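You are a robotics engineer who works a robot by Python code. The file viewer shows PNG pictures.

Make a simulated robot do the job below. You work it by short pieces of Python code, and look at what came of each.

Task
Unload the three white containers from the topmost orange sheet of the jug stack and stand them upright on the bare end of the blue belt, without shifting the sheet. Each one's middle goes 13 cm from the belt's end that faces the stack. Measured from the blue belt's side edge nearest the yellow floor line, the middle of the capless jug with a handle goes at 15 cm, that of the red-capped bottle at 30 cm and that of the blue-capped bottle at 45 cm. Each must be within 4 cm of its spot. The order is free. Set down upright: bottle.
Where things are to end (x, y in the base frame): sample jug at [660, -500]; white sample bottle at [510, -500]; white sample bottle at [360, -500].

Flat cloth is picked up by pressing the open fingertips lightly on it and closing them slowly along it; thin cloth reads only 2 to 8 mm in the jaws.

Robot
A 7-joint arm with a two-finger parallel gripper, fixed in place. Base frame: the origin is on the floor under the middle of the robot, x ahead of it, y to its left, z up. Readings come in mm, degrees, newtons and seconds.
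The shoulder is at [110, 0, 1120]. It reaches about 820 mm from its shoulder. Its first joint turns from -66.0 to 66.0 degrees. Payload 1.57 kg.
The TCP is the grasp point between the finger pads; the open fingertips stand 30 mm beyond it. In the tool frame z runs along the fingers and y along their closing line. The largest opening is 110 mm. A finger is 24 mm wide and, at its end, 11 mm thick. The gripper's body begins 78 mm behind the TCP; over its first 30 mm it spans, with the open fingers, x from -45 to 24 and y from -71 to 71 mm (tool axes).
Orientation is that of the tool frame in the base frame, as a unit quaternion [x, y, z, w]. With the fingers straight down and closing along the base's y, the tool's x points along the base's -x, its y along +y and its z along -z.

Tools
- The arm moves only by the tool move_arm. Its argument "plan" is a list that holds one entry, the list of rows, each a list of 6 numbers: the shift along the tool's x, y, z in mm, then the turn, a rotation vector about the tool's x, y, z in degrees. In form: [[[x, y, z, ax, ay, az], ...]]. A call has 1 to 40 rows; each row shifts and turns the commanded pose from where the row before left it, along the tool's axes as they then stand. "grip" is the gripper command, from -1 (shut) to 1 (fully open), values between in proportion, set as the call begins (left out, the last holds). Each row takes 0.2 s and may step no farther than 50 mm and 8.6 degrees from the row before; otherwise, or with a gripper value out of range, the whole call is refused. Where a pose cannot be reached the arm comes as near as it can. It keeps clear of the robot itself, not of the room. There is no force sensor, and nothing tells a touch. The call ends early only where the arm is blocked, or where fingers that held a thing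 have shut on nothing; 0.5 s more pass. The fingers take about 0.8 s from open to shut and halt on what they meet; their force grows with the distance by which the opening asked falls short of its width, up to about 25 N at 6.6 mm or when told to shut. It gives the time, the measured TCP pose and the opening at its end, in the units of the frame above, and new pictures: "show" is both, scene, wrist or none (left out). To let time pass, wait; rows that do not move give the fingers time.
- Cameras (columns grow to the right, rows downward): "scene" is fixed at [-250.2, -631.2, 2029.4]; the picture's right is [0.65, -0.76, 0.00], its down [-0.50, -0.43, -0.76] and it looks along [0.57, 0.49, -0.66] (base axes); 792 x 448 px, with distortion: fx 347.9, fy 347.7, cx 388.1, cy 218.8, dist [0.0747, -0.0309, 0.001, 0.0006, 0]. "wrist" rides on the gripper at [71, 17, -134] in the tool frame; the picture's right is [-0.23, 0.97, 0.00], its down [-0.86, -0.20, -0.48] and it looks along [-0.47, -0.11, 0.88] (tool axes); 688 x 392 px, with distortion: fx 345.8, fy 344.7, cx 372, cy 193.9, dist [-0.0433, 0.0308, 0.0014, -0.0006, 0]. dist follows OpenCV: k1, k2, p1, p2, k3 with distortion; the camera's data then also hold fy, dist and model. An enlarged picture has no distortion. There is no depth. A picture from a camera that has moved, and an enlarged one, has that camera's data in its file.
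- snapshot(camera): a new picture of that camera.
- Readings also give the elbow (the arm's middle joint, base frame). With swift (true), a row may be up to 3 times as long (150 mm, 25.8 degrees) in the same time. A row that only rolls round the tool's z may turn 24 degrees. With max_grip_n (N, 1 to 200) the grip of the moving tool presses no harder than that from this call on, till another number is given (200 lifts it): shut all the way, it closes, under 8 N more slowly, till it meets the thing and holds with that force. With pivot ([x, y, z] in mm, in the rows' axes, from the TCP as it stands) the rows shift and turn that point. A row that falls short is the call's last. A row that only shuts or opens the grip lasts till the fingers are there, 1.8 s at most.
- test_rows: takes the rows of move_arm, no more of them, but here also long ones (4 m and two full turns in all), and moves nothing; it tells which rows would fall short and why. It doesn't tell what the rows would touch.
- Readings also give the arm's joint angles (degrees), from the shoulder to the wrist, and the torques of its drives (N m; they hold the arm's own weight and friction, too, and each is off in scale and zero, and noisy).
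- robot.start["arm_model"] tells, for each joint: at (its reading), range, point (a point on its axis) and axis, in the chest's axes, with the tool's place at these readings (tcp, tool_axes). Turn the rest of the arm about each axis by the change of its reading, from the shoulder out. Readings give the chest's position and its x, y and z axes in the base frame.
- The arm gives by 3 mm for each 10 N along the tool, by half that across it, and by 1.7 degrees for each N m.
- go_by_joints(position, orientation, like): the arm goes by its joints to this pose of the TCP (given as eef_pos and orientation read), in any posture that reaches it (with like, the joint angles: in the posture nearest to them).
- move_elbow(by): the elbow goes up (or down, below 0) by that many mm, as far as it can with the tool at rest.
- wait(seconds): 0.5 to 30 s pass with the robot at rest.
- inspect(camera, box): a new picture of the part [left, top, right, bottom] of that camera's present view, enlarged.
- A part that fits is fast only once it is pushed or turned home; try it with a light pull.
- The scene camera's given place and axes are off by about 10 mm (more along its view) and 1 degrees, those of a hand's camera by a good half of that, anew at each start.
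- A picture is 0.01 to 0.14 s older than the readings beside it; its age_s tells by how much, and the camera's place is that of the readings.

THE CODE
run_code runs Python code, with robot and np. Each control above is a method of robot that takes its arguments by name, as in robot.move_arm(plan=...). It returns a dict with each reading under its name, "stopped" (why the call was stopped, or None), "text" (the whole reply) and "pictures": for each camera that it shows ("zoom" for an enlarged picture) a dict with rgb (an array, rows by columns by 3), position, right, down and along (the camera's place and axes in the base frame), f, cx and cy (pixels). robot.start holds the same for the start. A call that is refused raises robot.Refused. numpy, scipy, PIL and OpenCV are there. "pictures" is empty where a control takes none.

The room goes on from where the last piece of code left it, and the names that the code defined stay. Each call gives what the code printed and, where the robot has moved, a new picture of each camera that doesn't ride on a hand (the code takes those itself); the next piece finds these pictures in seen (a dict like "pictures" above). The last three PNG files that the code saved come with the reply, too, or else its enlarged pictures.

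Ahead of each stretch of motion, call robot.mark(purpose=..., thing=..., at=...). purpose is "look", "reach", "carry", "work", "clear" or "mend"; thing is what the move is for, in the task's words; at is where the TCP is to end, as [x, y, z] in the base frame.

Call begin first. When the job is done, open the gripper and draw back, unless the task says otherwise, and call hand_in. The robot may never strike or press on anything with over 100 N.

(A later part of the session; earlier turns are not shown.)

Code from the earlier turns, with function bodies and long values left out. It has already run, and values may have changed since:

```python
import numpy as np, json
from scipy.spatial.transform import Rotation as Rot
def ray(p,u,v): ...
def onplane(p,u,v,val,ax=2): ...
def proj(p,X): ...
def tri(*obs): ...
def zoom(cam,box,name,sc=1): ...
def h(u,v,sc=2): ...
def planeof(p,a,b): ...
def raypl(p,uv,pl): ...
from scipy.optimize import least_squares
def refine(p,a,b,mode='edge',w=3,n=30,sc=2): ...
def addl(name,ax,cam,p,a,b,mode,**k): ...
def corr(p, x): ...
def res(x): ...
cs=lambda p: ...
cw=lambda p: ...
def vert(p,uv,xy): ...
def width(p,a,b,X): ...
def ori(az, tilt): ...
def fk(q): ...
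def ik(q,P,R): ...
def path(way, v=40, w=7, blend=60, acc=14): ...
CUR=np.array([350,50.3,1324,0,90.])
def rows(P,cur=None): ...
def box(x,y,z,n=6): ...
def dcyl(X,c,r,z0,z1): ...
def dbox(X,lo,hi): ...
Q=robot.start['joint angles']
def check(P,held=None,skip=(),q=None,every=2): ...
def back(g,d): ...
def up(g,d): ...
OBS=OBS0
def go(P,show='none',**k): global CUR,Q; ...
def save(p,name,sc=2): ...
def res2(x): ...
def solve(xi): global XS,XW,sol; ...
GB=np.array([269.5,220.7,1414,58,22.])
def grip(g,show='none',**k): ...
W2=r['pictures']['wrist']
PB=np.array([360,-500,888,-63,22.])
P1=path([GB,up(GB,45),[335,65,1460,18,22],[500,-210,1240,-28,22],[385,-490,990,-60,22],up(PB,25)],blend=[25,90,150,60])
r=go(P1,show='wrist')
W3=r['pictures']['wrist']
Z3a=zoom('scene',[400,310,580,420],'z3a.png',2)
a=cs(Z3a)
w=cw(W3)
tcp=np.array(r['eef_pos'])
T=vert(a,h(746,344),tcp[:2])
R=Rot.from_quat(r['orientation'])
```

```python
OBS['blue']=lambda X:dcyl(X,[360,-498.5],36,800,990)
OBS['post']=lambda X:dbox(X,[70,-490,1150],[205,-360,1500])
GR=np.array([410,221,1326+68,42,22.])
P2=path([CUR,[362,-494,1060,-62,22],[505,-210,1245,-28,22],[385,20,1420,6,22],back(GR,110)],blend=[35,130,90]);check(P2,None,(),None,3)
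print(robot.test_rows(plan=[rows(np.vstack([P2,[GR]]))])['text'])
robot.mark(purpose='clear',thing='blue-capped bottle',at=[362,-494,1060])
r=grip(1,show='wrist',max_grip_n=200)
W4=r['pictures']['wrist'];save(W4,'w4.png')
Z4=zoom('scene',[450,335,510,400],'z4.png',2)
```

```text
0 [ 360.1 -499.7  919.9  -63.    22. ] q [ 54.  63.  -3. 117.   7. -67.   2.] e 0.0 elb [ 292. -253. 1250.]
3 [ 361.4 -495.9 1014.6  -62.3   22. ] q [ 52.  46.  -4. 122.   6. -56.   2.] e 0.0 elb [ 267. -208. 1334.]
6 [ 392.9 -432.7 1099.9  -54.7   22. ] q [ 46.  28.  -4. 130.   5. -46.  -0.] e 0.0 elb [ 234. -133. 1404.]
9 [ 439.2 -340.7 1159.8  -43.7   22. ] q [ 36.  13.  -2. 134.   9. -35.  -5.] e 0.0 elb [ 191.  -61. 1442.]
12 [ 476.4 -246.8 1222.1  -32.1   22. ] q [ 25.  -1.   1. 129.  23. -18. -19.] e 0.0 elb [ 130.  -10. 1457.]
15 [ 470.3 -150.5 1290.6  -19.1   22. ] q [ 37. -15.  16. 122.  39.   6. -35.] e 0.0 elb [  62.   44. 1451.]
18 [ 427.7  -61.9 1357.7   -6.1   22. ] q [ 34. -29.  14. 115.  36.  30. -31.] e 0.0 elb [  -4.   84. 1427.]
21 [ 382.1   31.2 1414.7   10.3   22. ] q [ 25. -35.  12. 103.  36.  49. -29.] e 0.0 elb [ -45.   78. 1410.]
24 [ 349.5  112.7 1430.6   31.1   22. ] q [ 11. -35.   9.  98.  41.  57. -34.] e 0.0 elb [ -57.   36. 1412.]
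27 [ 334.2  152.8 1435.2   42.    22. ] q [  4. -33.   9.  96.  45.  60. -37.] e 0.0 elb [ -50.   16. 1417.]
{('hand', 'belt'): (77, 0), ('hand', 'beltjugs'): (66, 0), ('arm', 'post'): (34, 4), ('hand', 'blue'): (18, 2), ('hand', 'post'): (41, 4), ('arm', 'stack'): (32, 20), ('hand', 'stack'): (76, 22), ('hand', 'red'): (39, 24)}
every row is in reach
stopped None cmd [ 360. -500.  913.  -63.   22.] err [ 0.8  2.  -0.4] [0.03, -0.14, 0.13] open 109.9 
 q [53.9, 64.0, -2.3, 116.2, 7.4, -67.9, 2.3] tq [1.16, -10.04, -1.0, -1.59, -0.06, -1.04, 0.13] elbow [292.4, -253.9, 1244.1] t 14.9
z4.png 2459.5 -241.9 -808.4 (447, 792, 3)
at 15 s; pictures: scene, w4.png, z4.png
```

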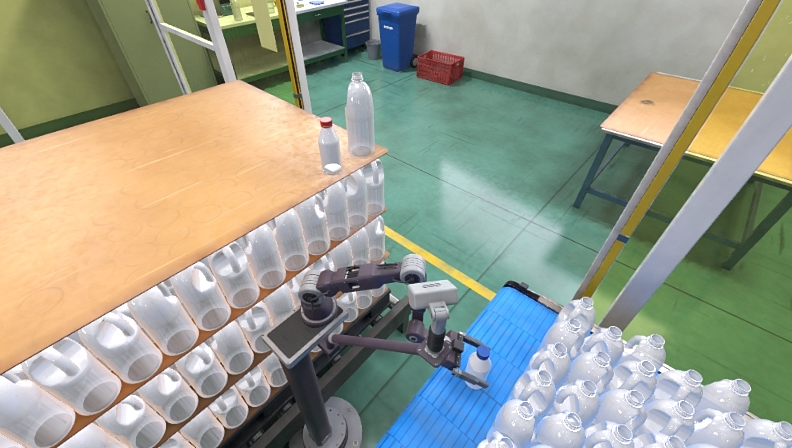

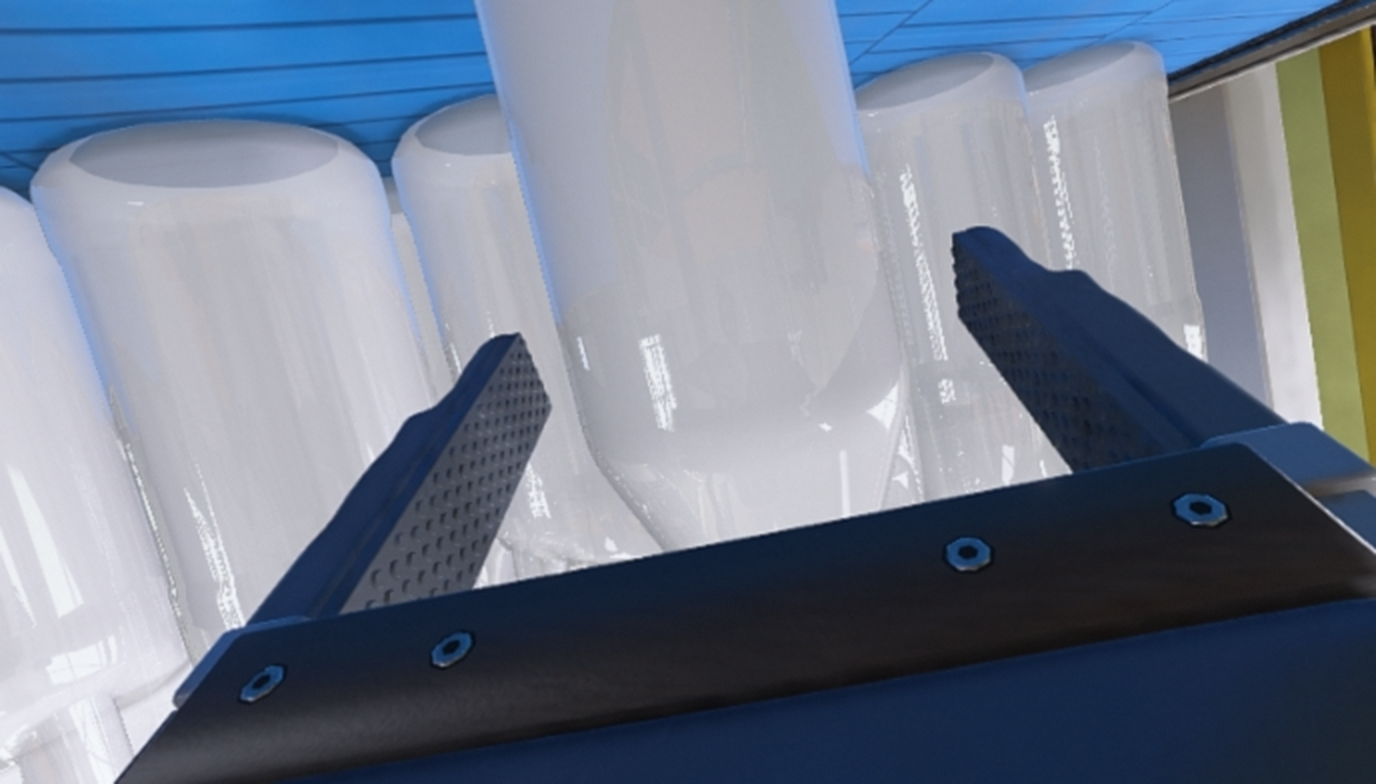

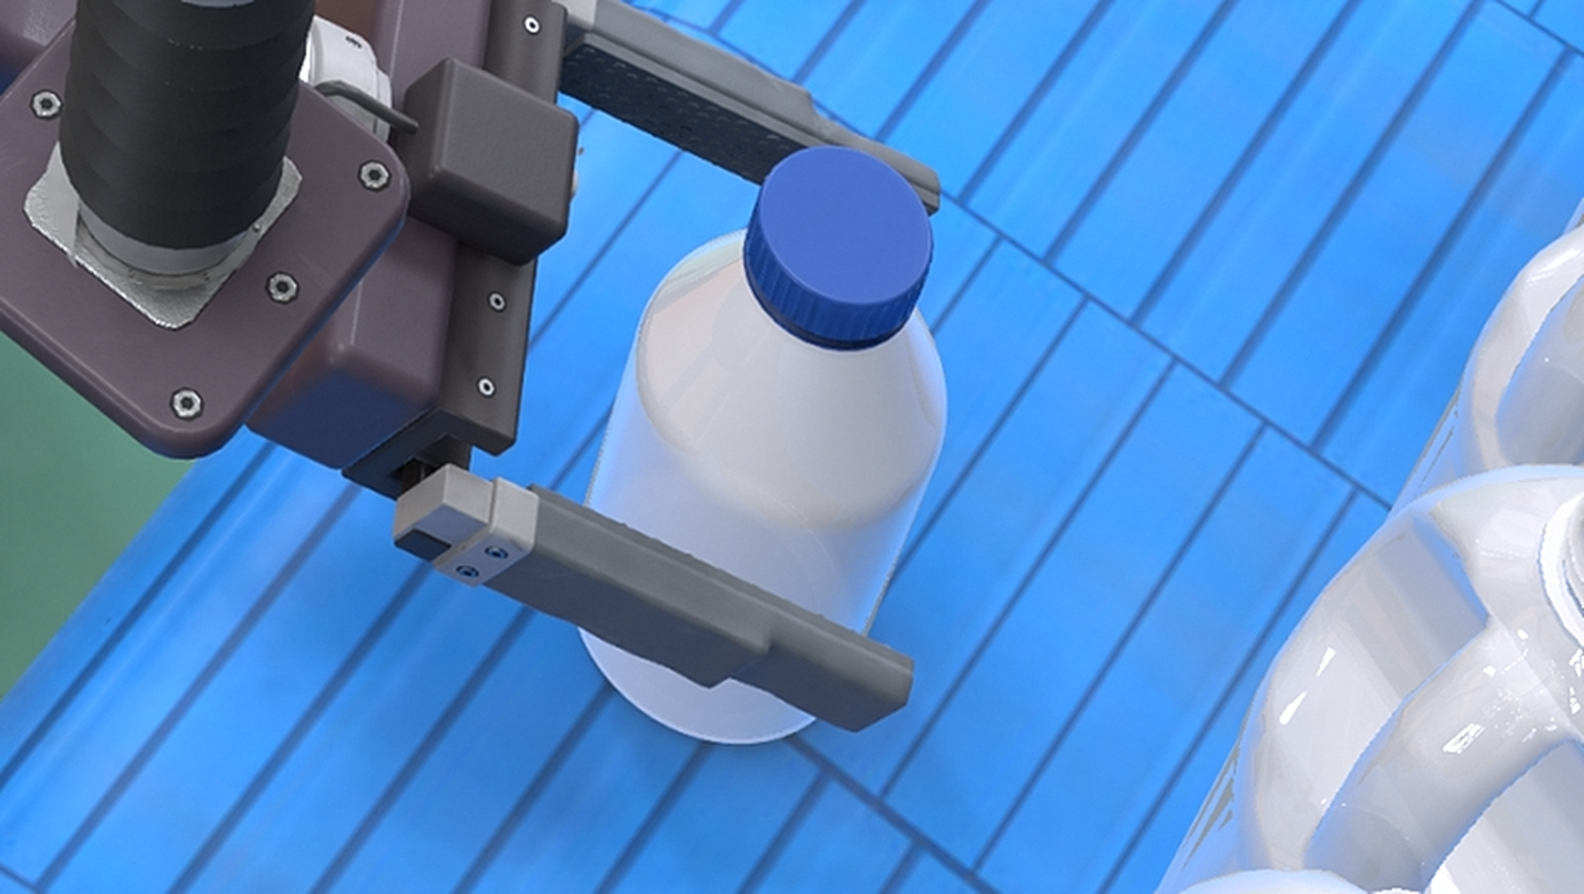

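```python
def rad(x,y,z,t=22.,d=0):
    rr=np.hypot(x-110,y);return [x,y,z,np.degrees(np.arctan2(y,x-110)+np.arcsin(45/rr))+d,t]
for d in (0,2,4):
    print(d);P2=path([CUR,[362,-494,1060,-61,22],rad(505,-210,1245,d=d),rad(395,20,1420),back(GR,110)],blend=[35,130,90]);check(P2,None,(),None,3)
```

```text
0
0 [ 360.1 -499.7  919.9  -62.9   22. ] q [ 54.  63.  -3. 117.   7. -67.   2.] e 0.0 elb [ 292. -253. 1250.]
3 [ 361.4 -495.8 1015.1  -61.6   22. ] q [ 53.  46.  -4. 122.   5. -56.   2.] e 0.0 elb [ 265. -209. 1335.]
6 [ 393.2 -432.  1100.4  -52.5   22. ] q [ 48.  28.  -3. 131.   1. -46.   1.] e 0.0 elb [ 229. -136. 1405.]
9 [ 439.7 -339.7 1160.5  -39.9   22. ] q [ 41.  13.   1. 136.  -0. -36.   0.] e 0.0 elb [ 185.  -66. 1442.]
12 [ 477.  -245.5 1223.   -26.9   22. ] q [ 35.  -1.   6. 134.  -4. -21.   3.] e 0.0 elb [ 129.  -11. 1457.]
15 [ 472.4 -148.9 1291.9  -12.8   22. ] q [ 12. -16.  -7. 135. -38.  -8.  34.] e 0.0 elb [  42.   10. 1451.]
18 [ 432.8  -59.  1359.9    1.    22. ] q [-28. -34. -16. 127. -45.  23.  39.] e 0.0 elb [ -36.  -86. 1412.]
21 [ 387.8   36.1 1415.6   17.2   22. ] q [-45. -39.  -7. 115. -36.  41.  33.] e 0.0 elb [ -23. -138. 1398.]
24 [ 344.4  130.4 1432.7   37.1   22. ] q [-59. -38.  -3. 110. -28.  44.  28.] e 0.0 elb [  16. -162. 1401.]
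26 [ 334.2  152.8 1435.2   42.    22. ] q [-63. -37.  -2. 109. -27.  44.  26.] e 0.0 elb [  28. -163. 1404.]
{('hand', 'belt'): (77, 0), ('hand', 'beltjugs'): (66, 0), ('arm', 'post'): (31, 4), ('hand', 'blue'): (18, 2), ('hand', 'post'): (37, 4), ('arm', 'stack'): (86, 14), ('hand', 'stack'): (77, 22), ('hand', 'red'): (38, 23)}
2
0 [ 360.1 -499.7  919.9  -62.9   22. ] q [ 54.  63.  -3. 117.   7. -67.   2.] e 0.0 elb [ 292. -253. 1250.]
3 [ 361.4 -495.8 1015.1  -61.6   22. ] q [ 53.  46.  -4. 122.   5. -56.   2.] e 0.0 elb [ 265. -209. 1335.]
6 [ 393.2 -432.1 1100.3  -52.1   22. ] q [ 49.  28.  -3. 131.   0. -47.   1.] e 0.0 elb [ 228. -137. 1405.]
9 [ 439.6 -339.8 1160.4  -38.9   22. ] q [ 43.  13.   1. 136.  -3. -37.   2.] e 0.0 elb [ 184.  -68. 1442.]
12 [ 477.  -245.6 1223.   -25.3   22. ] q [ 38.  -1.   7. 135. -12. -23.   9.] e 0.0 elb [ 130.  -12. 1457.]
15 [ 472.4 -149.  1291.8  -11.4   22. ] q [ 19. -16.  -6. 137. -55. -14.  48.] e 0.0 elb [  47.   17. 1451.]
18 [ 432.8  -59.1 1359.8    1.6   22. ] q [  15.  -28.  -13.  129. -122.  -28.  108.] e 0.0 elb [ -22.   28. 1430.]
21 [ 387.9   35.9 1415.6   17.3   22. ] q [  17.  -33.   -8.  117. -130.  -49.  120.] e 0.0 elb [ -48.   44. 1416.]
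24 [ 344.4  130.5 1432.7   37.1   22. ] q [   8.  -35.   -4.  114. -127.  -59.  119.] e 0.0 elb [ -58.   22. 1412.]
26 [ 334.2  152.8 1435.2   42.    22. ] q [   6.  -34.   -3.  113. -125.  -60.  118.] e 0.0 elb [ -57.   16. 1413.]
{('hand', 'belt'): (77, 0), ('hand', 'beltjugs'): (66, 0), ('arm', 'post'): (31, 4), ('hand', 'blue'): (18, 2), ('hand', 'post'): (37, 4), ('arm', 'stack'): (63, 20), ('hand', 'stack'): (77, 22), ('hand', 'red'): (38, 23)}
4
0 [ 360.1 -499.7  919.9  -62.9   22. ] q [ 54.  63.  -3. 117.   7. -67.   2.] e 0.0 elb [ 292. -253. 1250.]
3 [ 361.4 -495.8 1015.1  -61.6   22. ] q [ 53.  46.  -4. 122.   5. -56.   2.] e 0.0 elb [ 265. -209. 1335.]
6 [ 393.2 -432.1 1100.3  -51.7   22. ] q [ 49.  28.  -3. 131.  -1. -47.   2.] e 0.0 elb [ 226. -138. 1405.]
9 [ 439.6 -339.9 1160.4  -37.8   22. ] q [ 44.  13.   2. 136.  -6. -37.   3.] e 0.0 elb [ 183.  -70. 1442.]
12 [ 477.  -245.6 1222.9  -23.7   22. ] q [ 41.  -0.   8. 136. -19. -25.  14.] e 0.0 elb [ 130.  -13. 1457.]
15 [ 472.5 -149.1 1291.7  -10.    22. ] q [ 28. -15.  -3. 137. -65. -20.  56.] e 0.0 elb [  55.   27. 1452.]
18 [ 432.9  -59.2 1359.7    2.3   22. ] q [  21.  -27.  -11.  129. -118.  -32.  103.] e 0.0 elb [ -15.   42. 1431.]
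21 [ 388.    35.8 1415.5   17.3   22. ] q [  22.  -33.   -6.  118. -127.  -52.  117.] e 0.0 elb [ -43.   57. 1416.]
24 [ 344.4  130.5 1432.7   37.1   22. ] q [  13.  -35.   -3.  114. -124.  -62.  116.] e 0.0 elb [ -56.   38. 1412.]
26 [ 334.2  152.8 1435.2   42.    22. ] q [  11.  -34.   -1.  114. -123.  -63.  116.] e 0.0 elb [ -55.   32. 1413.]
{('hand', 'belt'): (77, 0), ('hand', 'beltjugs'): (66, 0), ('arm', 'post'): (31, 4), ('hand', 'blue'): (18, 2), ('hand', 'post'): (37, 4), ('arm', 'stack'): (54, 21), ('hand', 'stack'): (77, 22), ('hand', 'red'): (38, 23)}
at 15 s; pictures: none, as the robot has not moved
```

```python
print(fk([0,0,0,120,0,0,0])[0])
def cost(P,q=None):
    q=np.array(Q if q is None else q,float);c=0;mx=0;cl=999
    for n in P:
        q2,e=ik(q,n[:3],ori(*n[3:]));c+=np.sum((q2-q)**2)+100*e;mx=max(mx,np.abs(q2-q).max());q=q2
        pts=fk(q)[2];cl=min(cl,OBS['stack'](np.linspace(pts[1],pts[3],12))-50)
    return round(c),round(mx),round(cl),q.round()
for d1 in (-4,-3,-2,-1):
  for d2 in (-6,-3,0):
    print(d1,d2,cost(path([CUR,[362,-494,1060,-61,22],rad(515,-215,1245,d=d1),rad(400,20,1420,d=d2),back(GR,110)],blend=[35,130,90])))
```

```text
[ 565.9  -46.7 1239.4]
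-4 -6 (1702, 7, 63, array([-13., -33.,   7.,  98.,  30.,  51., -25.]))
-4 -3 (1614, 7, 79, array([-21., -33.,   6., 100.,  23.,  48., -19.]))
-4 0 (1656, 7, 86, array([-28., -34.,   4., 101.,  15.,  45., -12.]))
-3 -6 (1630, 7, 77, array([-24., -33.,   5., 100.,  19.,  47., -15.]))
-3 -3 (1689, 7, 85, array([-31., -34.,   4., 102.,  11.,  44.,  -8.]))
-3 0 (1874, 9, 88, array([-38., -34.,   3., 103.,   3.,  43.,  -1.]))
-2 -6 (1752, 7, 84, array([-34., -34.,   3., 103.,   7.,  44.,  -5.]))
-2 -3 (1941, 9, 87, array([-41., -35.,   2., 104.,  -1.,  43.,   2.]))
-2 0 (2260, 11, 88, array([-48., -35.,   1., 106.,  -9.,  42.,   9.]))
-1 -6 (2018, 8, 85, array([-44., -35.,   2., 105.,  -4.,  42.,   5.]))
-1 -3 (2349, 11, 87, array([-50., -36.,   0., 106., -12.,  42.,  12.]))
-1 0 (2841, 13, 88, array([-57., -36.,  -1., 108., -19.,  43.,  19.]))
at 15 s; pictures: none, as the robot has not moved
```

```python
r=go(path([CUR,[362,-485,1045,-61,22]],acc=20))
robot.mark(purpose='reach',thing='red-capped bottle',at=[410,221,1394])
P2=path([CUR,rad(515,-215,1245,d=-3),rad(400,20,1420,d=-5),back(GR,110)],blend=[130,90]);print(cost(P2));check(P2,every=99)
r=go(P2,show='wrist')
W5=r['pictures']['wrist'];save(W5,'w5.png')
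Z5=zoom('scene',[260,105,392,205],'z5.png',2)
Z5b=zoom('scene',[400,310,580,420],'z5b.png',2)
```

```text
stopped None cmd [ 362. -485. 1045.  -61.   22.] err [ 1.3  0.7 -1.2] [0.02, -0.02, -0.34] open 109.9 
 q [51.1, 40.2, -5.2, 124.4, 5.5, -52.2, 2.1] tq [0.42, -8.74, -0.83, -2.63, -0.07, -1.19, 0.05] elbow [256.3, -186.8, 1359.5] t 16.5
(1359, 7, 80, array([-26., -34.,   5., 101.,  17.,  46., -14.]))
0 [ 364.7 -480.2 1048.5  -60.4   22. ] q [ 51.  39.  -5. 125.   5. -52.   2.] e 0.0 elb [ 254. -184. 1363.]
24 [ 334.2  152.8 1435.2   42.    22. ] q [-26. -34.   5. 101.  17.  46. -14.] e 0.0 elb [ -39.  -69. 1415.]
{('hand', 'beltjugs'): (83, 0), ('hand', 'post'): (41, 0), ('arm', 'post'): (38, 0), ('hand', 'blue'): (37, 0), ('arm', 'stack'): (80, 14), ('hand', 'stack'): (76, 19), ('hand', 'red'): (36, 21)}
stopped None cmd [ 334.2  152.8 1435.2   42.    22. ] err [-0.6  1.4  1.5] [-0.09, -0.13, -0.12] open 109.9 
 q [-26.4, -33.6, 5.0, 100.2, 16.1, 46.4, -13.1] tq [0.3, 0.79, -0.38, -4.13, -0.22, -1.13, 0.04] elbow [-37.2, -68.1, 1415.0] t 21.9
z5.png 1565.2 672.7 508.9 (447, 792, 3)
z5b.png 1442.2 -16.4 -369.0 (447, 792, 3)
at 22 s; pictures: scene, w5.png, z5.png, z5b.png
```

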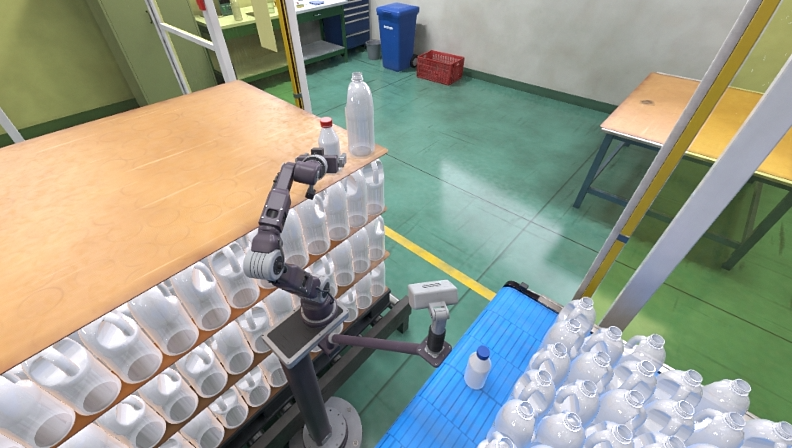

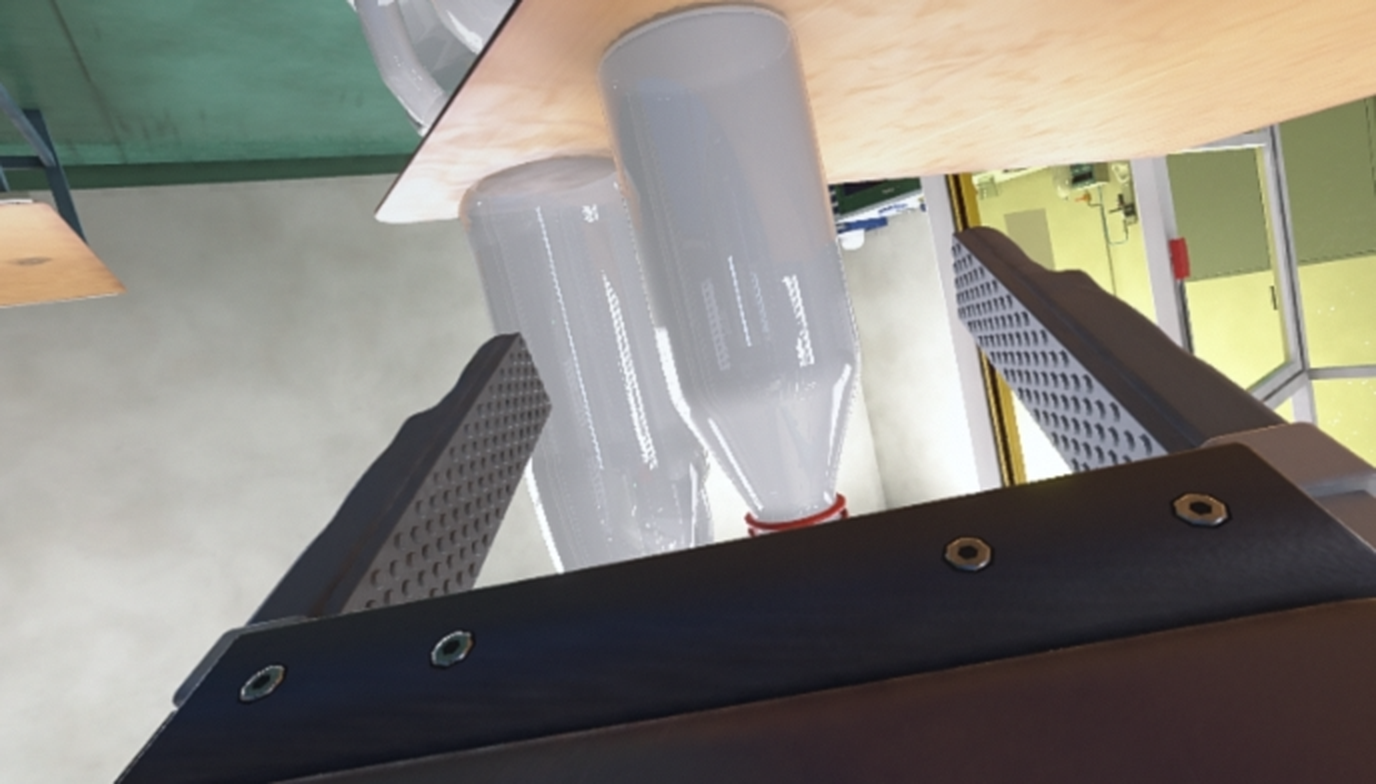

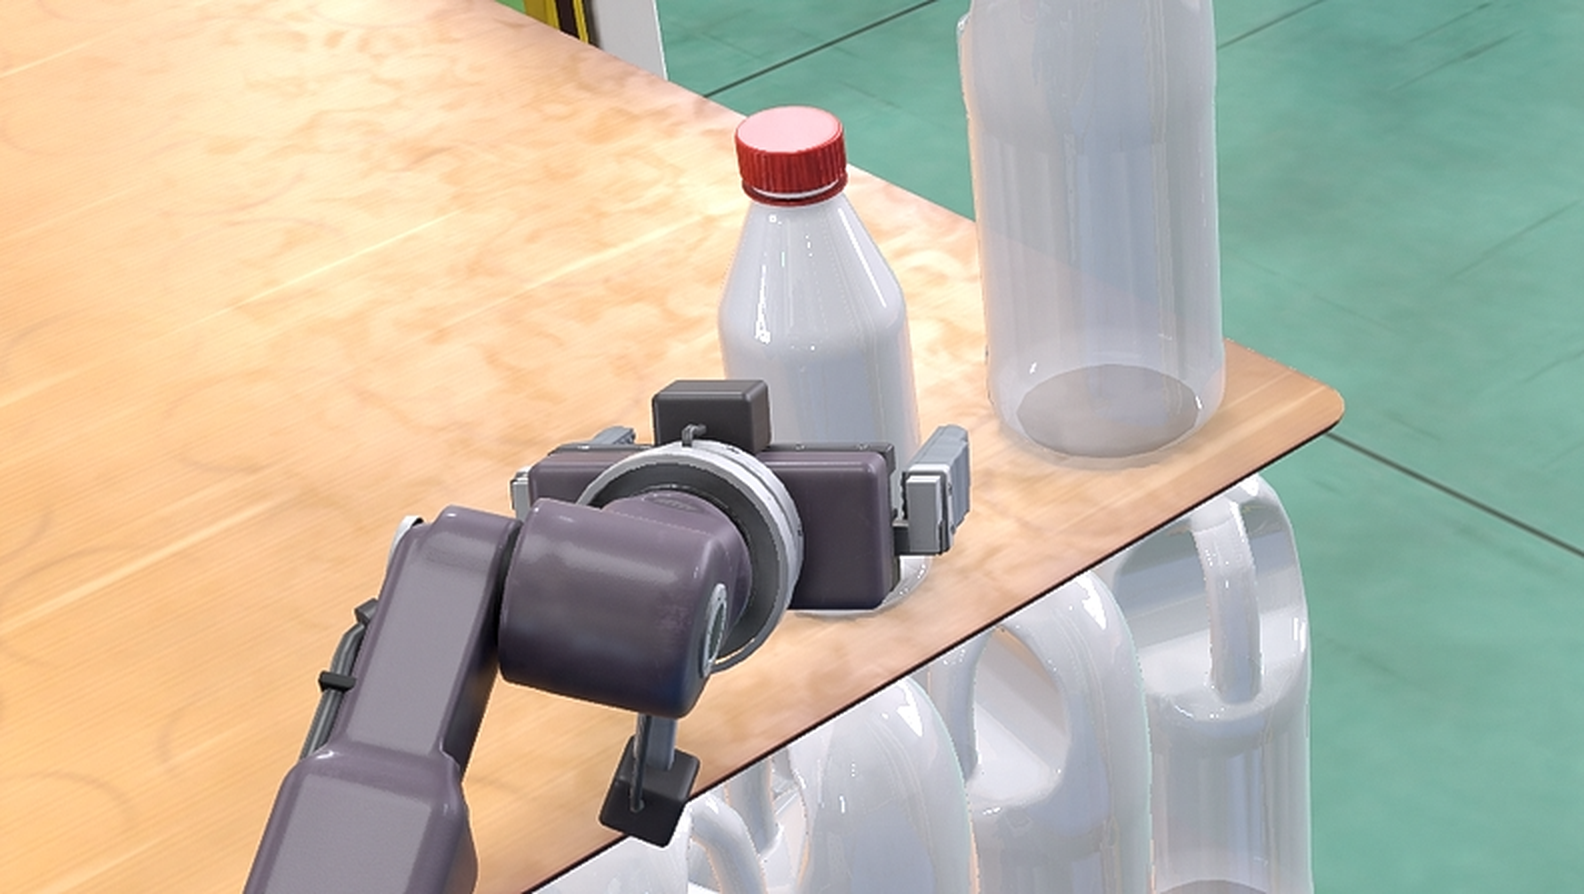

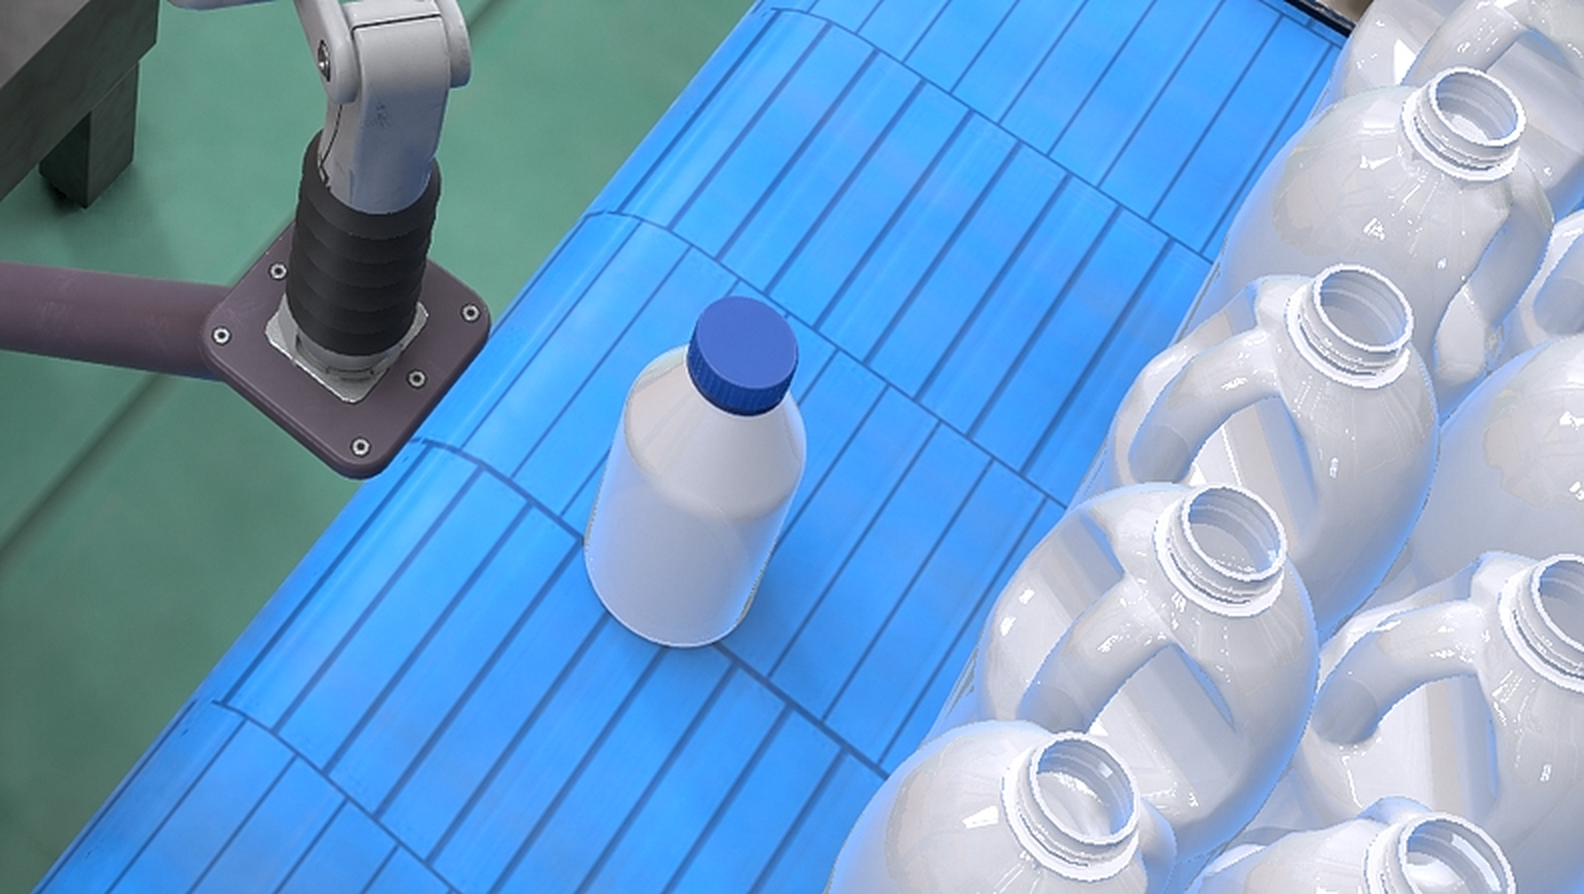

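```python
Rr,e=tri((cs(Z5),*h(794,184)),(cw(W5),*h(795,508)));print(Rr,e)
assert np.linalg.norm(Rr[:2]-[410,221])<8
GR[:2]=Rr[:2]+[1,-1.4]
r=go(path([CUR,GR],v=30,acc=10))
r=grip(-1,show='wrist')
W6=r['pictures']['wrist'];save(W6,'w6.png');TG=np.array(r['eef_pos'])
Z6=zoom('scene',[260,105,392,205],'z6.png',2)
PR=np.array([510,-500,869,-64,22.])
for d1 in (-9,-6,-3,0):
  for d2 in (-8,-5,-2):
    print(d1,d2,cost(path([GR,up(GR,50),rad(440,60,1450,d=d1),rad(555,-220,1240,d=d2),[512,-495,1000,-62,22],up(PR,55)],blend=[25,90,150,60])))
```

```text
[ 407.7  219.3 1496.2] [0.6, 0.6]
stopped None cmd [ 408.7  217.9 1394.    42.    22. ] err [1.4 2.1 0.6] [-0.13, 0.06, 0.08] open 109.9 
 q [-24.3, -20.1, 11.6, 104.4, 16.8, 28.2, -13.9] tq [0.99, -2.13, -0.24, -4.45, -0.46, -1.16, 0.11] elbow [25.2, -32.5, 1446.4] t 23.5
stopped None cmd [ 408.7  217.9 1394.    42.    22. ] err [1.2 2.  0.5] [-0.13, 0.06, 0.08] open 66.4 
 q [-24.3, -20.1, 11.6, 104.5, 16.8, 28.1, -13.9] tq [0.73, -2.04, -0.27, -4.6, -0.42, -1.11, 0.1] elbow [23.4, -30.5, 1443.8] t 24.9
z6.png 1565.2 672.7 508.9 (447, 792, 3)
-9 -8 (16407, 52, 67, array([ 62.,  70.,  36.,  88.,  30., -57., -45.]))
-9 -5 (10531, 51, 77, array([ 61.,  69.,  34.,  88.,  31., -56., -44.]))
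-9 -2 (2852, 16, 83, array([ 50.,  66.,  16.,  88.,  33., -50., -29.]))
-6 -8 (18718, 44, 71, array([ 62.,  70.,  36.,  88.,  30., -57., -45.]))
-6 -5 (7282, 45, 81, array([ 60.,  69.,  33.,  88.,  31., -56., -43.]))
-6 -2 (1915, 9, 88, array([ 40.,  66.,   1.,  88.,  33., -45., -16.]))
-3 -8 (14437, 39, 75, array([ 62.,  70.,  35.,  88.,  30., -57., -45.]))
-3 -5 (5611, 35, 85, array([ 59.,  69.,  31.,  88.,  31., -55., -42.]))
-3 -2 (1545, 7, 93, array([ 31.,  68., -14.,  88.,  31., -41.,  -1.]))
0 -8 (41245, 62, 72, array([ 32.,  68., -12.,  88.,  32., -41.,  -3.]))
0 -5 (3743, 23, 89, array([ 53.,  67.,  22.,  88.,  32., -52., -34.]))
0 -2 (1834, 7, 95, array([ 22.,  73., -28.,  89.,  28., -37.,  16.]))
at 25 s; pictures: scene, w6.png, z6.png
```

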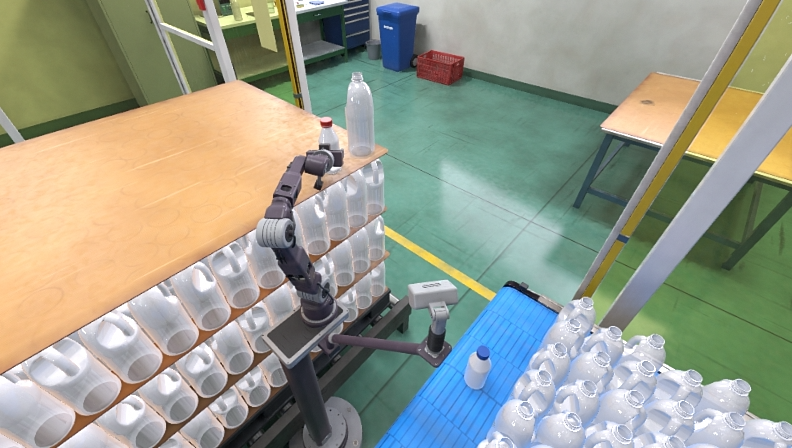

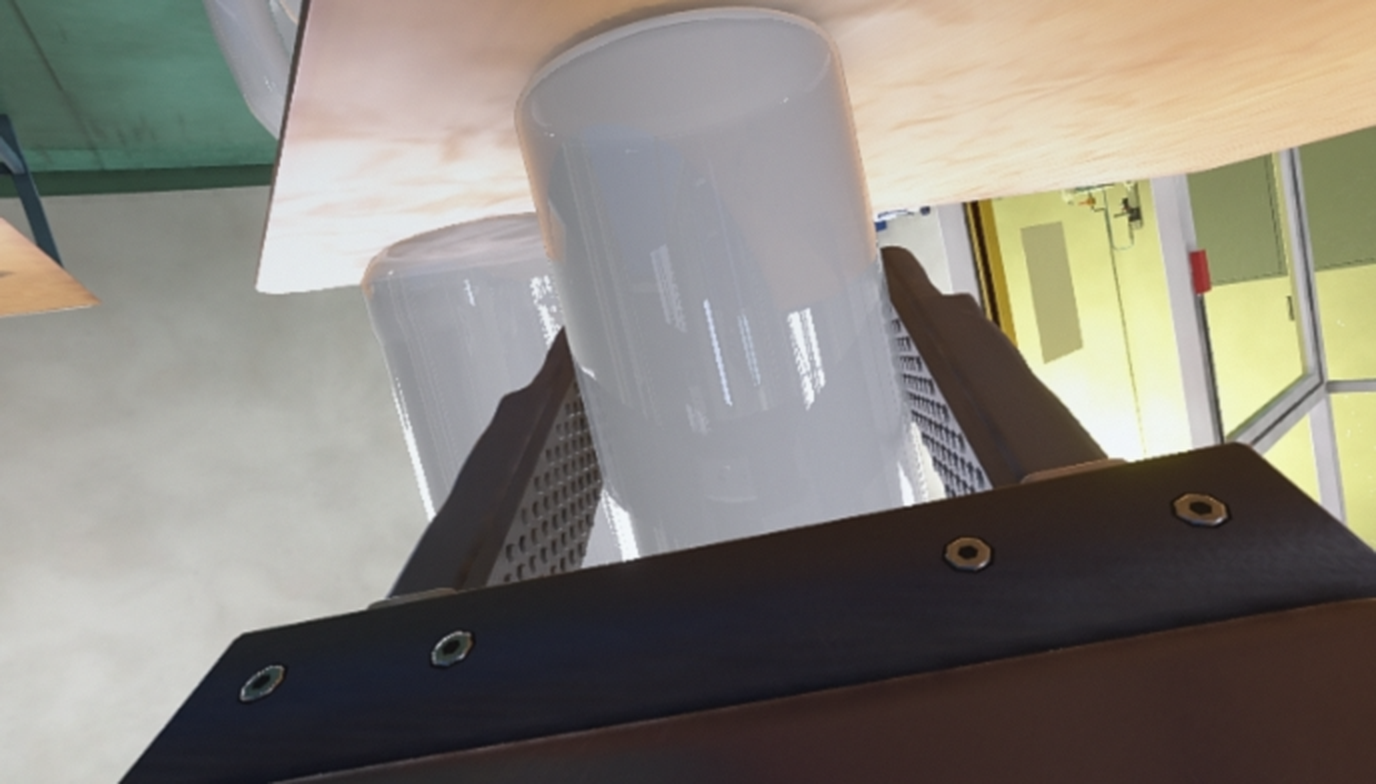

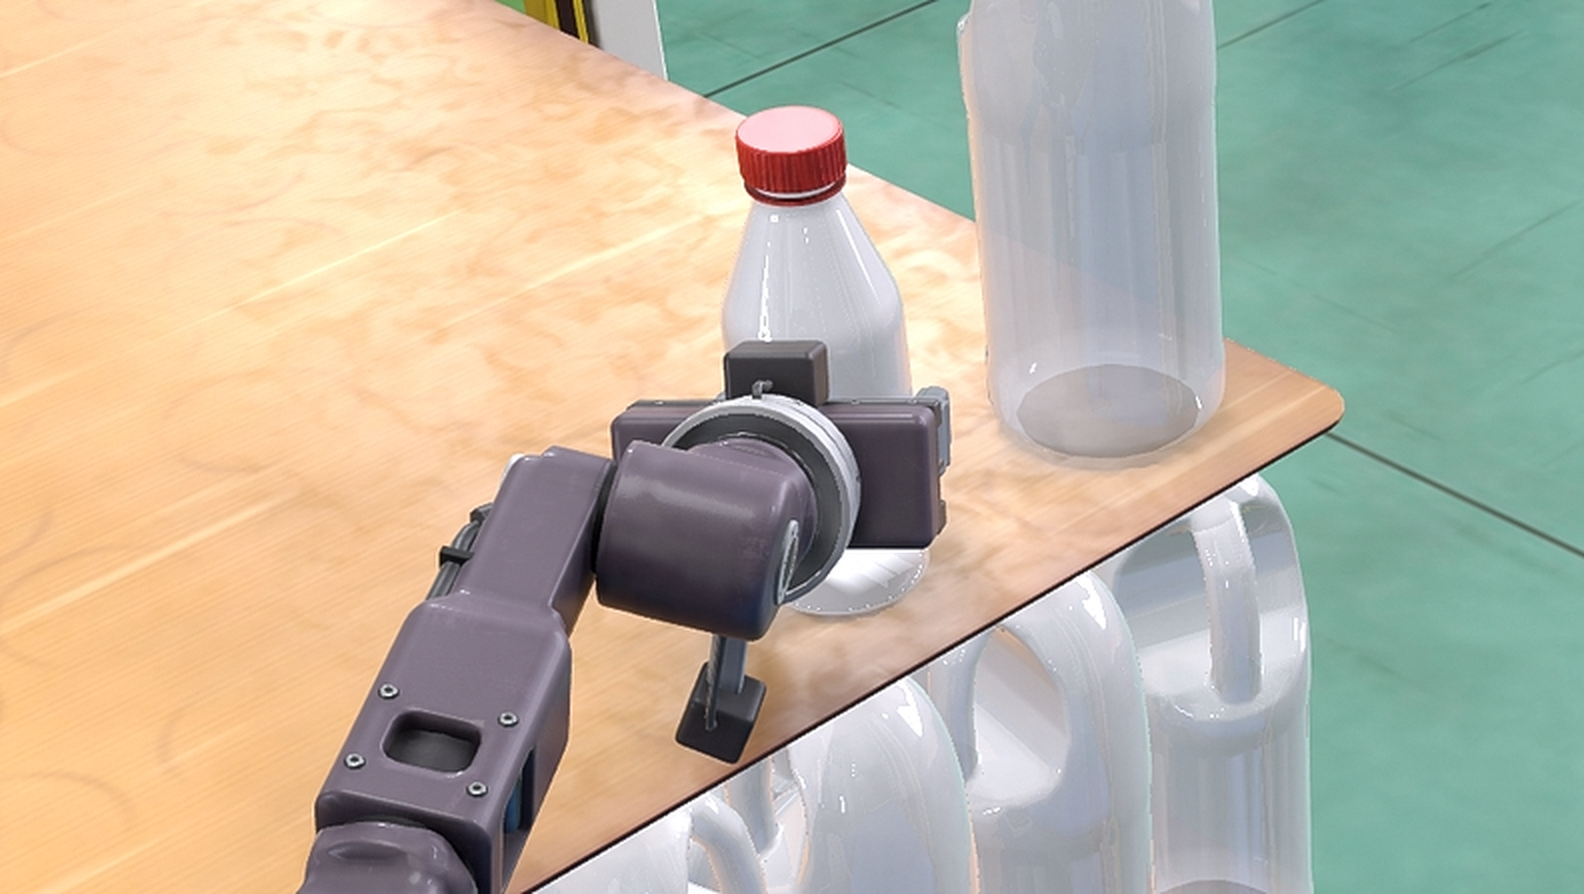

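```python
robot.mark(purpose='carry',thing='red-capped bottle',at=[510,-500,869])
r=go(path([CUR,up(GR,45)],v=25,acc=10),show='wrist')
W7=r['pictures']['wrist'];save(W7,'w7.png')
```

```text
stopped None cmd [ 408.7  217.9 1439.    42.    22. ] err [-1.4  0.2  1.7] [0.11, -0.12, 0.04] open 66.4 
 q [-23.2, -18.8, 12.0, 93.5, 14.0, 37.3, -10.4] tq [0.83, -2.37, -0.25, -4.43, -0.42, -1.27, 0.11] elbow [28.7, -30.1, 1446.6] t 26.3
at 26 s; pictures: scene, w7.png
```

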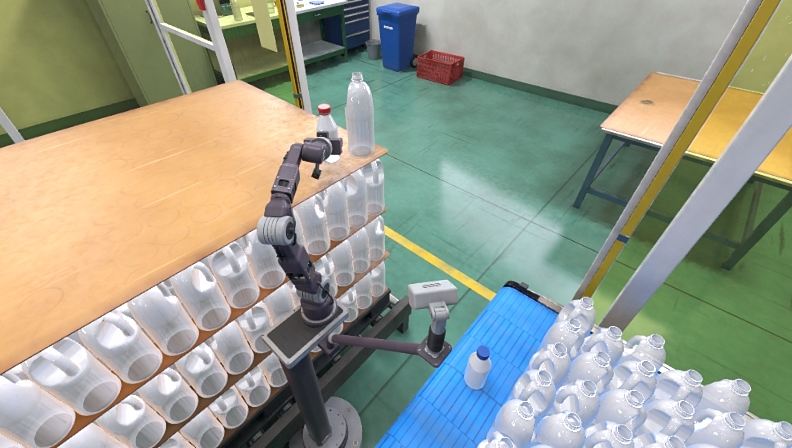

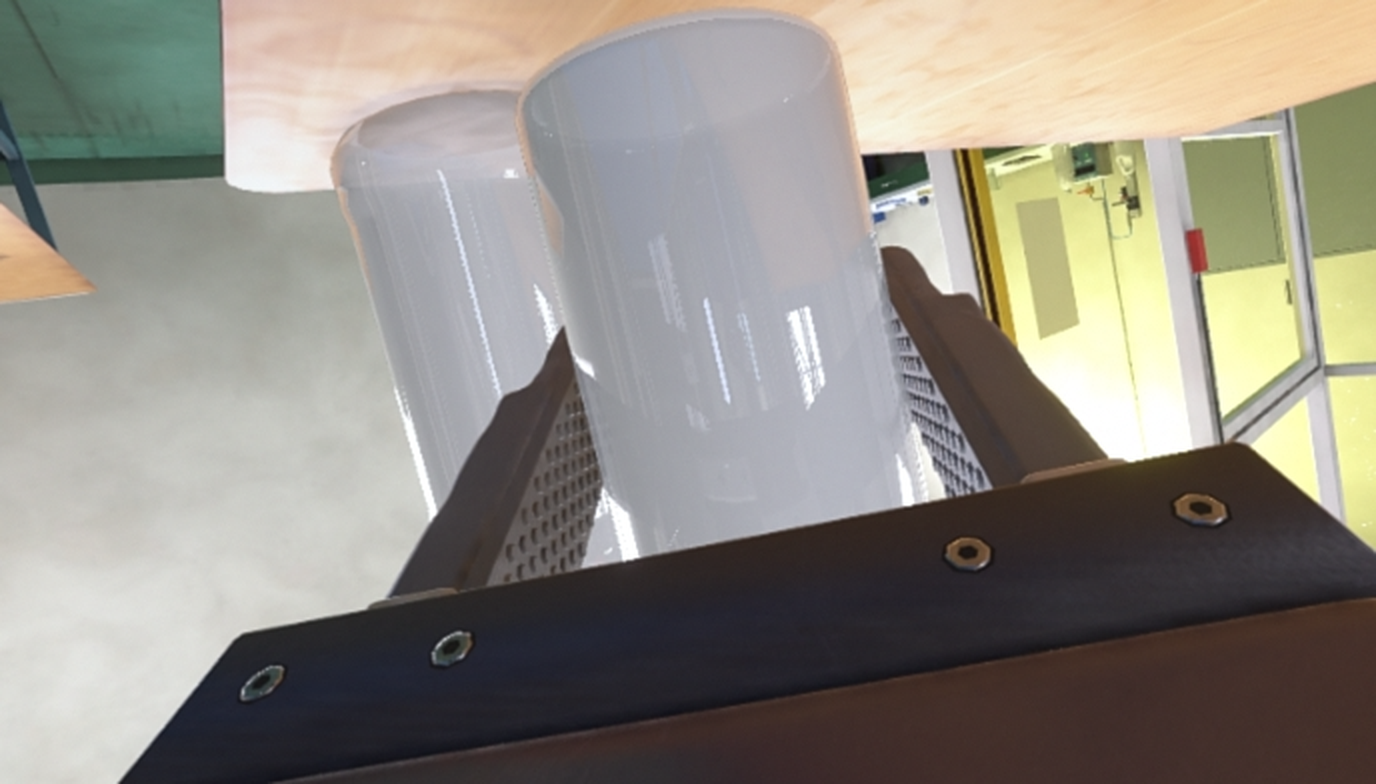

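```python
best=[]
for d1 in (-5,-3,-1):
  for d2 in (-3,-2,0):
    P=path([CUR,rad(440,60,1445,d=d1),rad(555,-220,1240,d=d2),[512,-495,985,-63,22],up(PR,20)],blend=[90,150,60]);c=cost(P);best.append((c[0],d1,d2,P,c))
b=min(best,key=lambda t:t[0]);print(b[1:3],b[4]);P3=b[3]
check(P3,(36,69,122),('red',),None,99)
r=go(P3,show='wrist')
W8=r['pictures']['wrist'];save(W8,'w8.png')
Z8=zoom('scene',[420,290,600,400],'z8.png',2)
```

```text
(-3, -2) (1444, 6, 93, array([ 31.,  74., -13.,  85.,  31., -43.,  -0.]))
0 [ 410.1  211.3 1439.3   40.9   22. ] q [-22. -19.  12.  94.  14.  37. -10.] e 0.0 elb [  29.  -27. 1447.]
27 [ 510. -500.  889.  -64.   22.] q [ 31.  74. -13.  85.  31. -43.  -0.] e 0.0 elb [ 388. -177. 1189.]
{('hand', 'stack'): (70, 0), ('held', 'stack'): (44, 0), ('hand', 'jug'): (50, 0), ('held', 'jug'): (71, 1), ('hand', 'blue'): (25, 26), ('hand', 'beltjugs'): (66, 26), ('held', 'blue'): (78, 27), ('held', 'belt'): (20, 27), ('hand', 'belt'): (46, 27), ('held', 'beltjugs'): (89, 26)}
stopped None cmd [ 510. -500.  889.  -64.   22.] err [0.6 1.2 0. ] [-0.19, -0.08, 0.26] open 66.4 
 q [31.0, 73.9, -13.7, 85.4, 30.9, -43.5, 0.9] tq [1.03, -12.62, -2.01, -2.03, -0.29, -1.15, 0.15] elbow [388.4, -174.9, 1186.8] t 32.3
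z8.png 1433.7 -94.0 -285.8 (447, 792, 3)
at 32 s; pictures: scene, w8.png, z8.png
```

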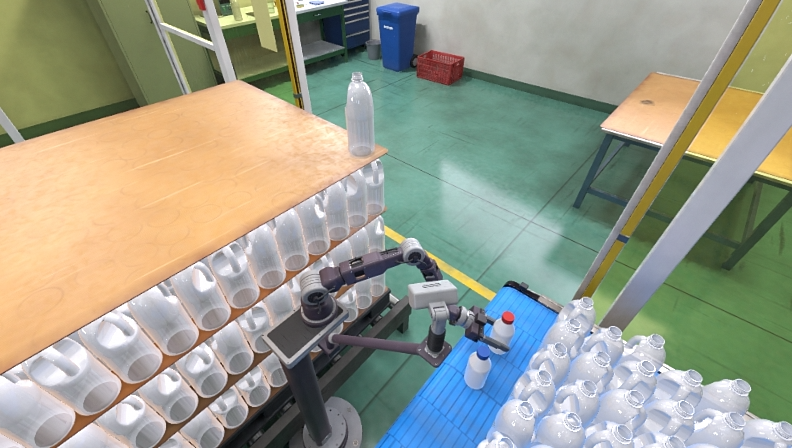

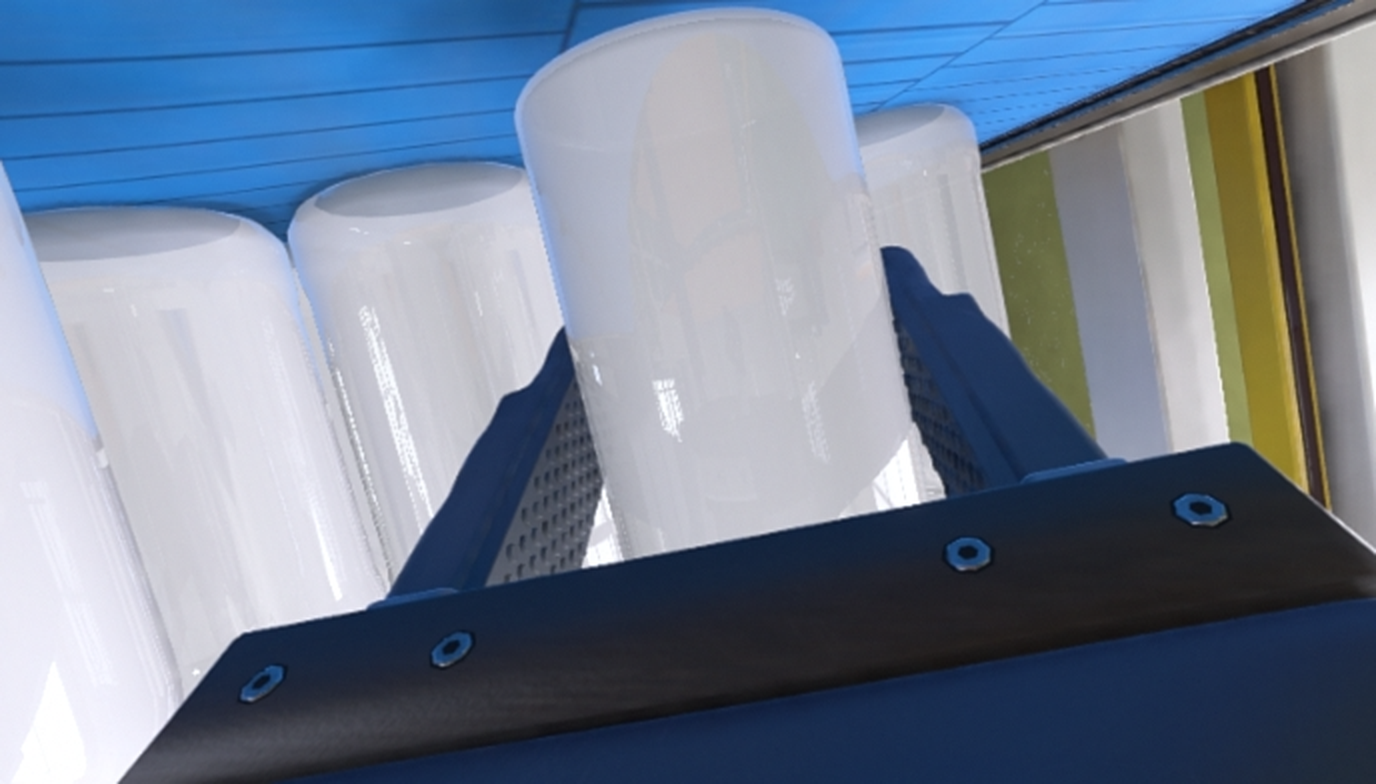

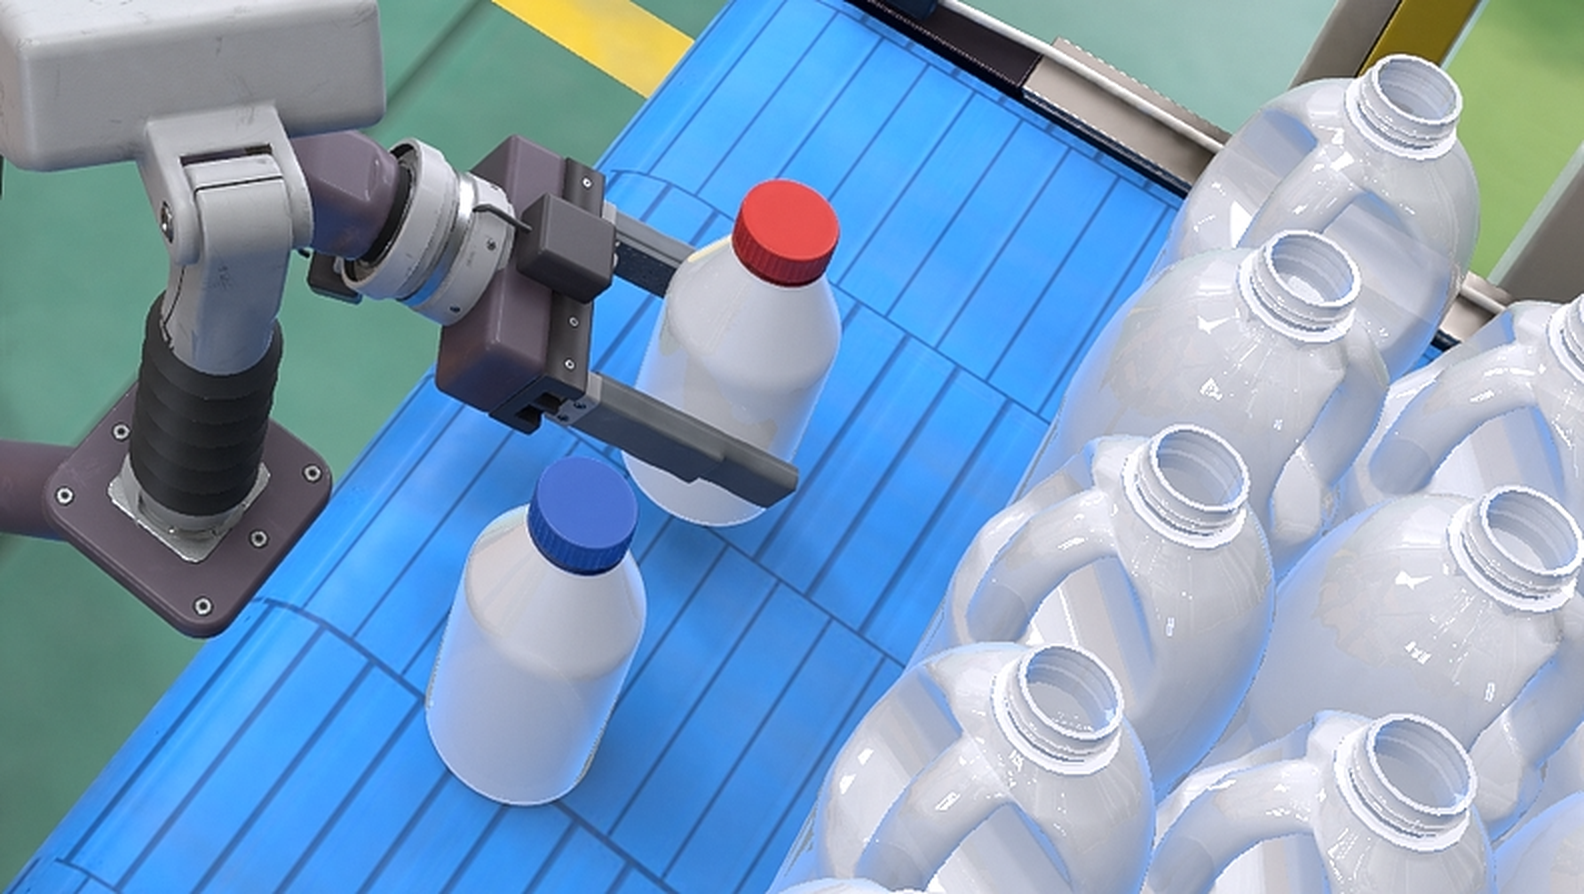

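```python
w=cw(W8);a=cs(Z8)
sl=[refine(Z8,*l,'dark')[:2] for l in [((727,548),(640,648)),((777,582),(600,795)),((828,618),(645,840)),((882,655),(695,885))]]
wl=[refine(W8,*l,'dark')[:2] for l in [((2,65),(555,33)),((2,117),(515,76)),((5,160),(510,108)),((20,191),(510,134))]]
for z in (795,800,805):
    print(z,'scene',[round(float(onplane(a,*(A+B)/2,z)[1]),1) for A,B in sl],'wrist',[round(float(onplane(w,*(A+B)/2,z)[1]),1) for A,B in wl])
A,B,_=refine(W8,(1043,2),(885,102),'dark');C,D,_=refine(Z8,(850,297),(1045,420),'dark')
for z in (795,800,805):print(z,onplane(w,*(A+B)/2,z),onplane(a,*(C+D)/2,z))
tcp=np.array(r['eef_pos'])
print('red top',vert(a,h(789,220),tcp[:2]))
for z in (816,820,824):
    pts=np.array([onplane(w,*h(*uv),z) for uv in [(545,63),(610,29),(680,11),(740,7),(800,17),(825,33)]])
    print(z,least_squares(lambda c:np.linalg.norm(pts[:,:2]-c[:2],axis=1)-33,[510,-500]).x)
```

```text
795 scene [-527.8, -547.1, -569.8, -598.3] wrist [-531.0, -556.9, -582.6, -608.4]
800 scene [-528.3, -547.5, -570.1, -598.5] wrist [-519.5, -543.7, -567.7, -591.9]
805 scene [-528.8, -547.9, -570.4, -598.7] wrist [-508.0, -530.5, -552.8, -575.3]
795 [ 654.3 -569.3  795. ] [ 651.  -560.7  795. ]
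800 [ 641.3 -555.2  800. ] [ 647.4 -561.   800. ]
805 [ 628.3 -541.2  805. ] [ 643.7 -561.4  805. ]
red top [ 510.7 -499.1 1009.1]
816 [ 515.2 -509.4]
820 [ 511.1 -501.1]
824 [ 507.  -492.9]
at 32 s; pictures: none, as the robot has not moved
```

```python
PR[2]=866
r=go(path([CUR,PR],v=12,acc=6),show='wrist')
W9=r['pictures']['wrist'];save(W9,'w9.png')
```

```text
stopped None cmd [ 510. -500.  866.  -64.   22.] err [-0.2  0.2  0.1] [-0.19, -0.08, 0.26] open 66.4 
 q [31.3, 77.4, -13.3, 82.7, 31.2, -44.3, 1.0] tq [0.56, -10.11, -1.55, -1.07, -0.04, -0.35, 0.08] elbow [389.6, -179.0, 1168.4] t 33.4
at 33 s; pictures: scene, w9.png
```

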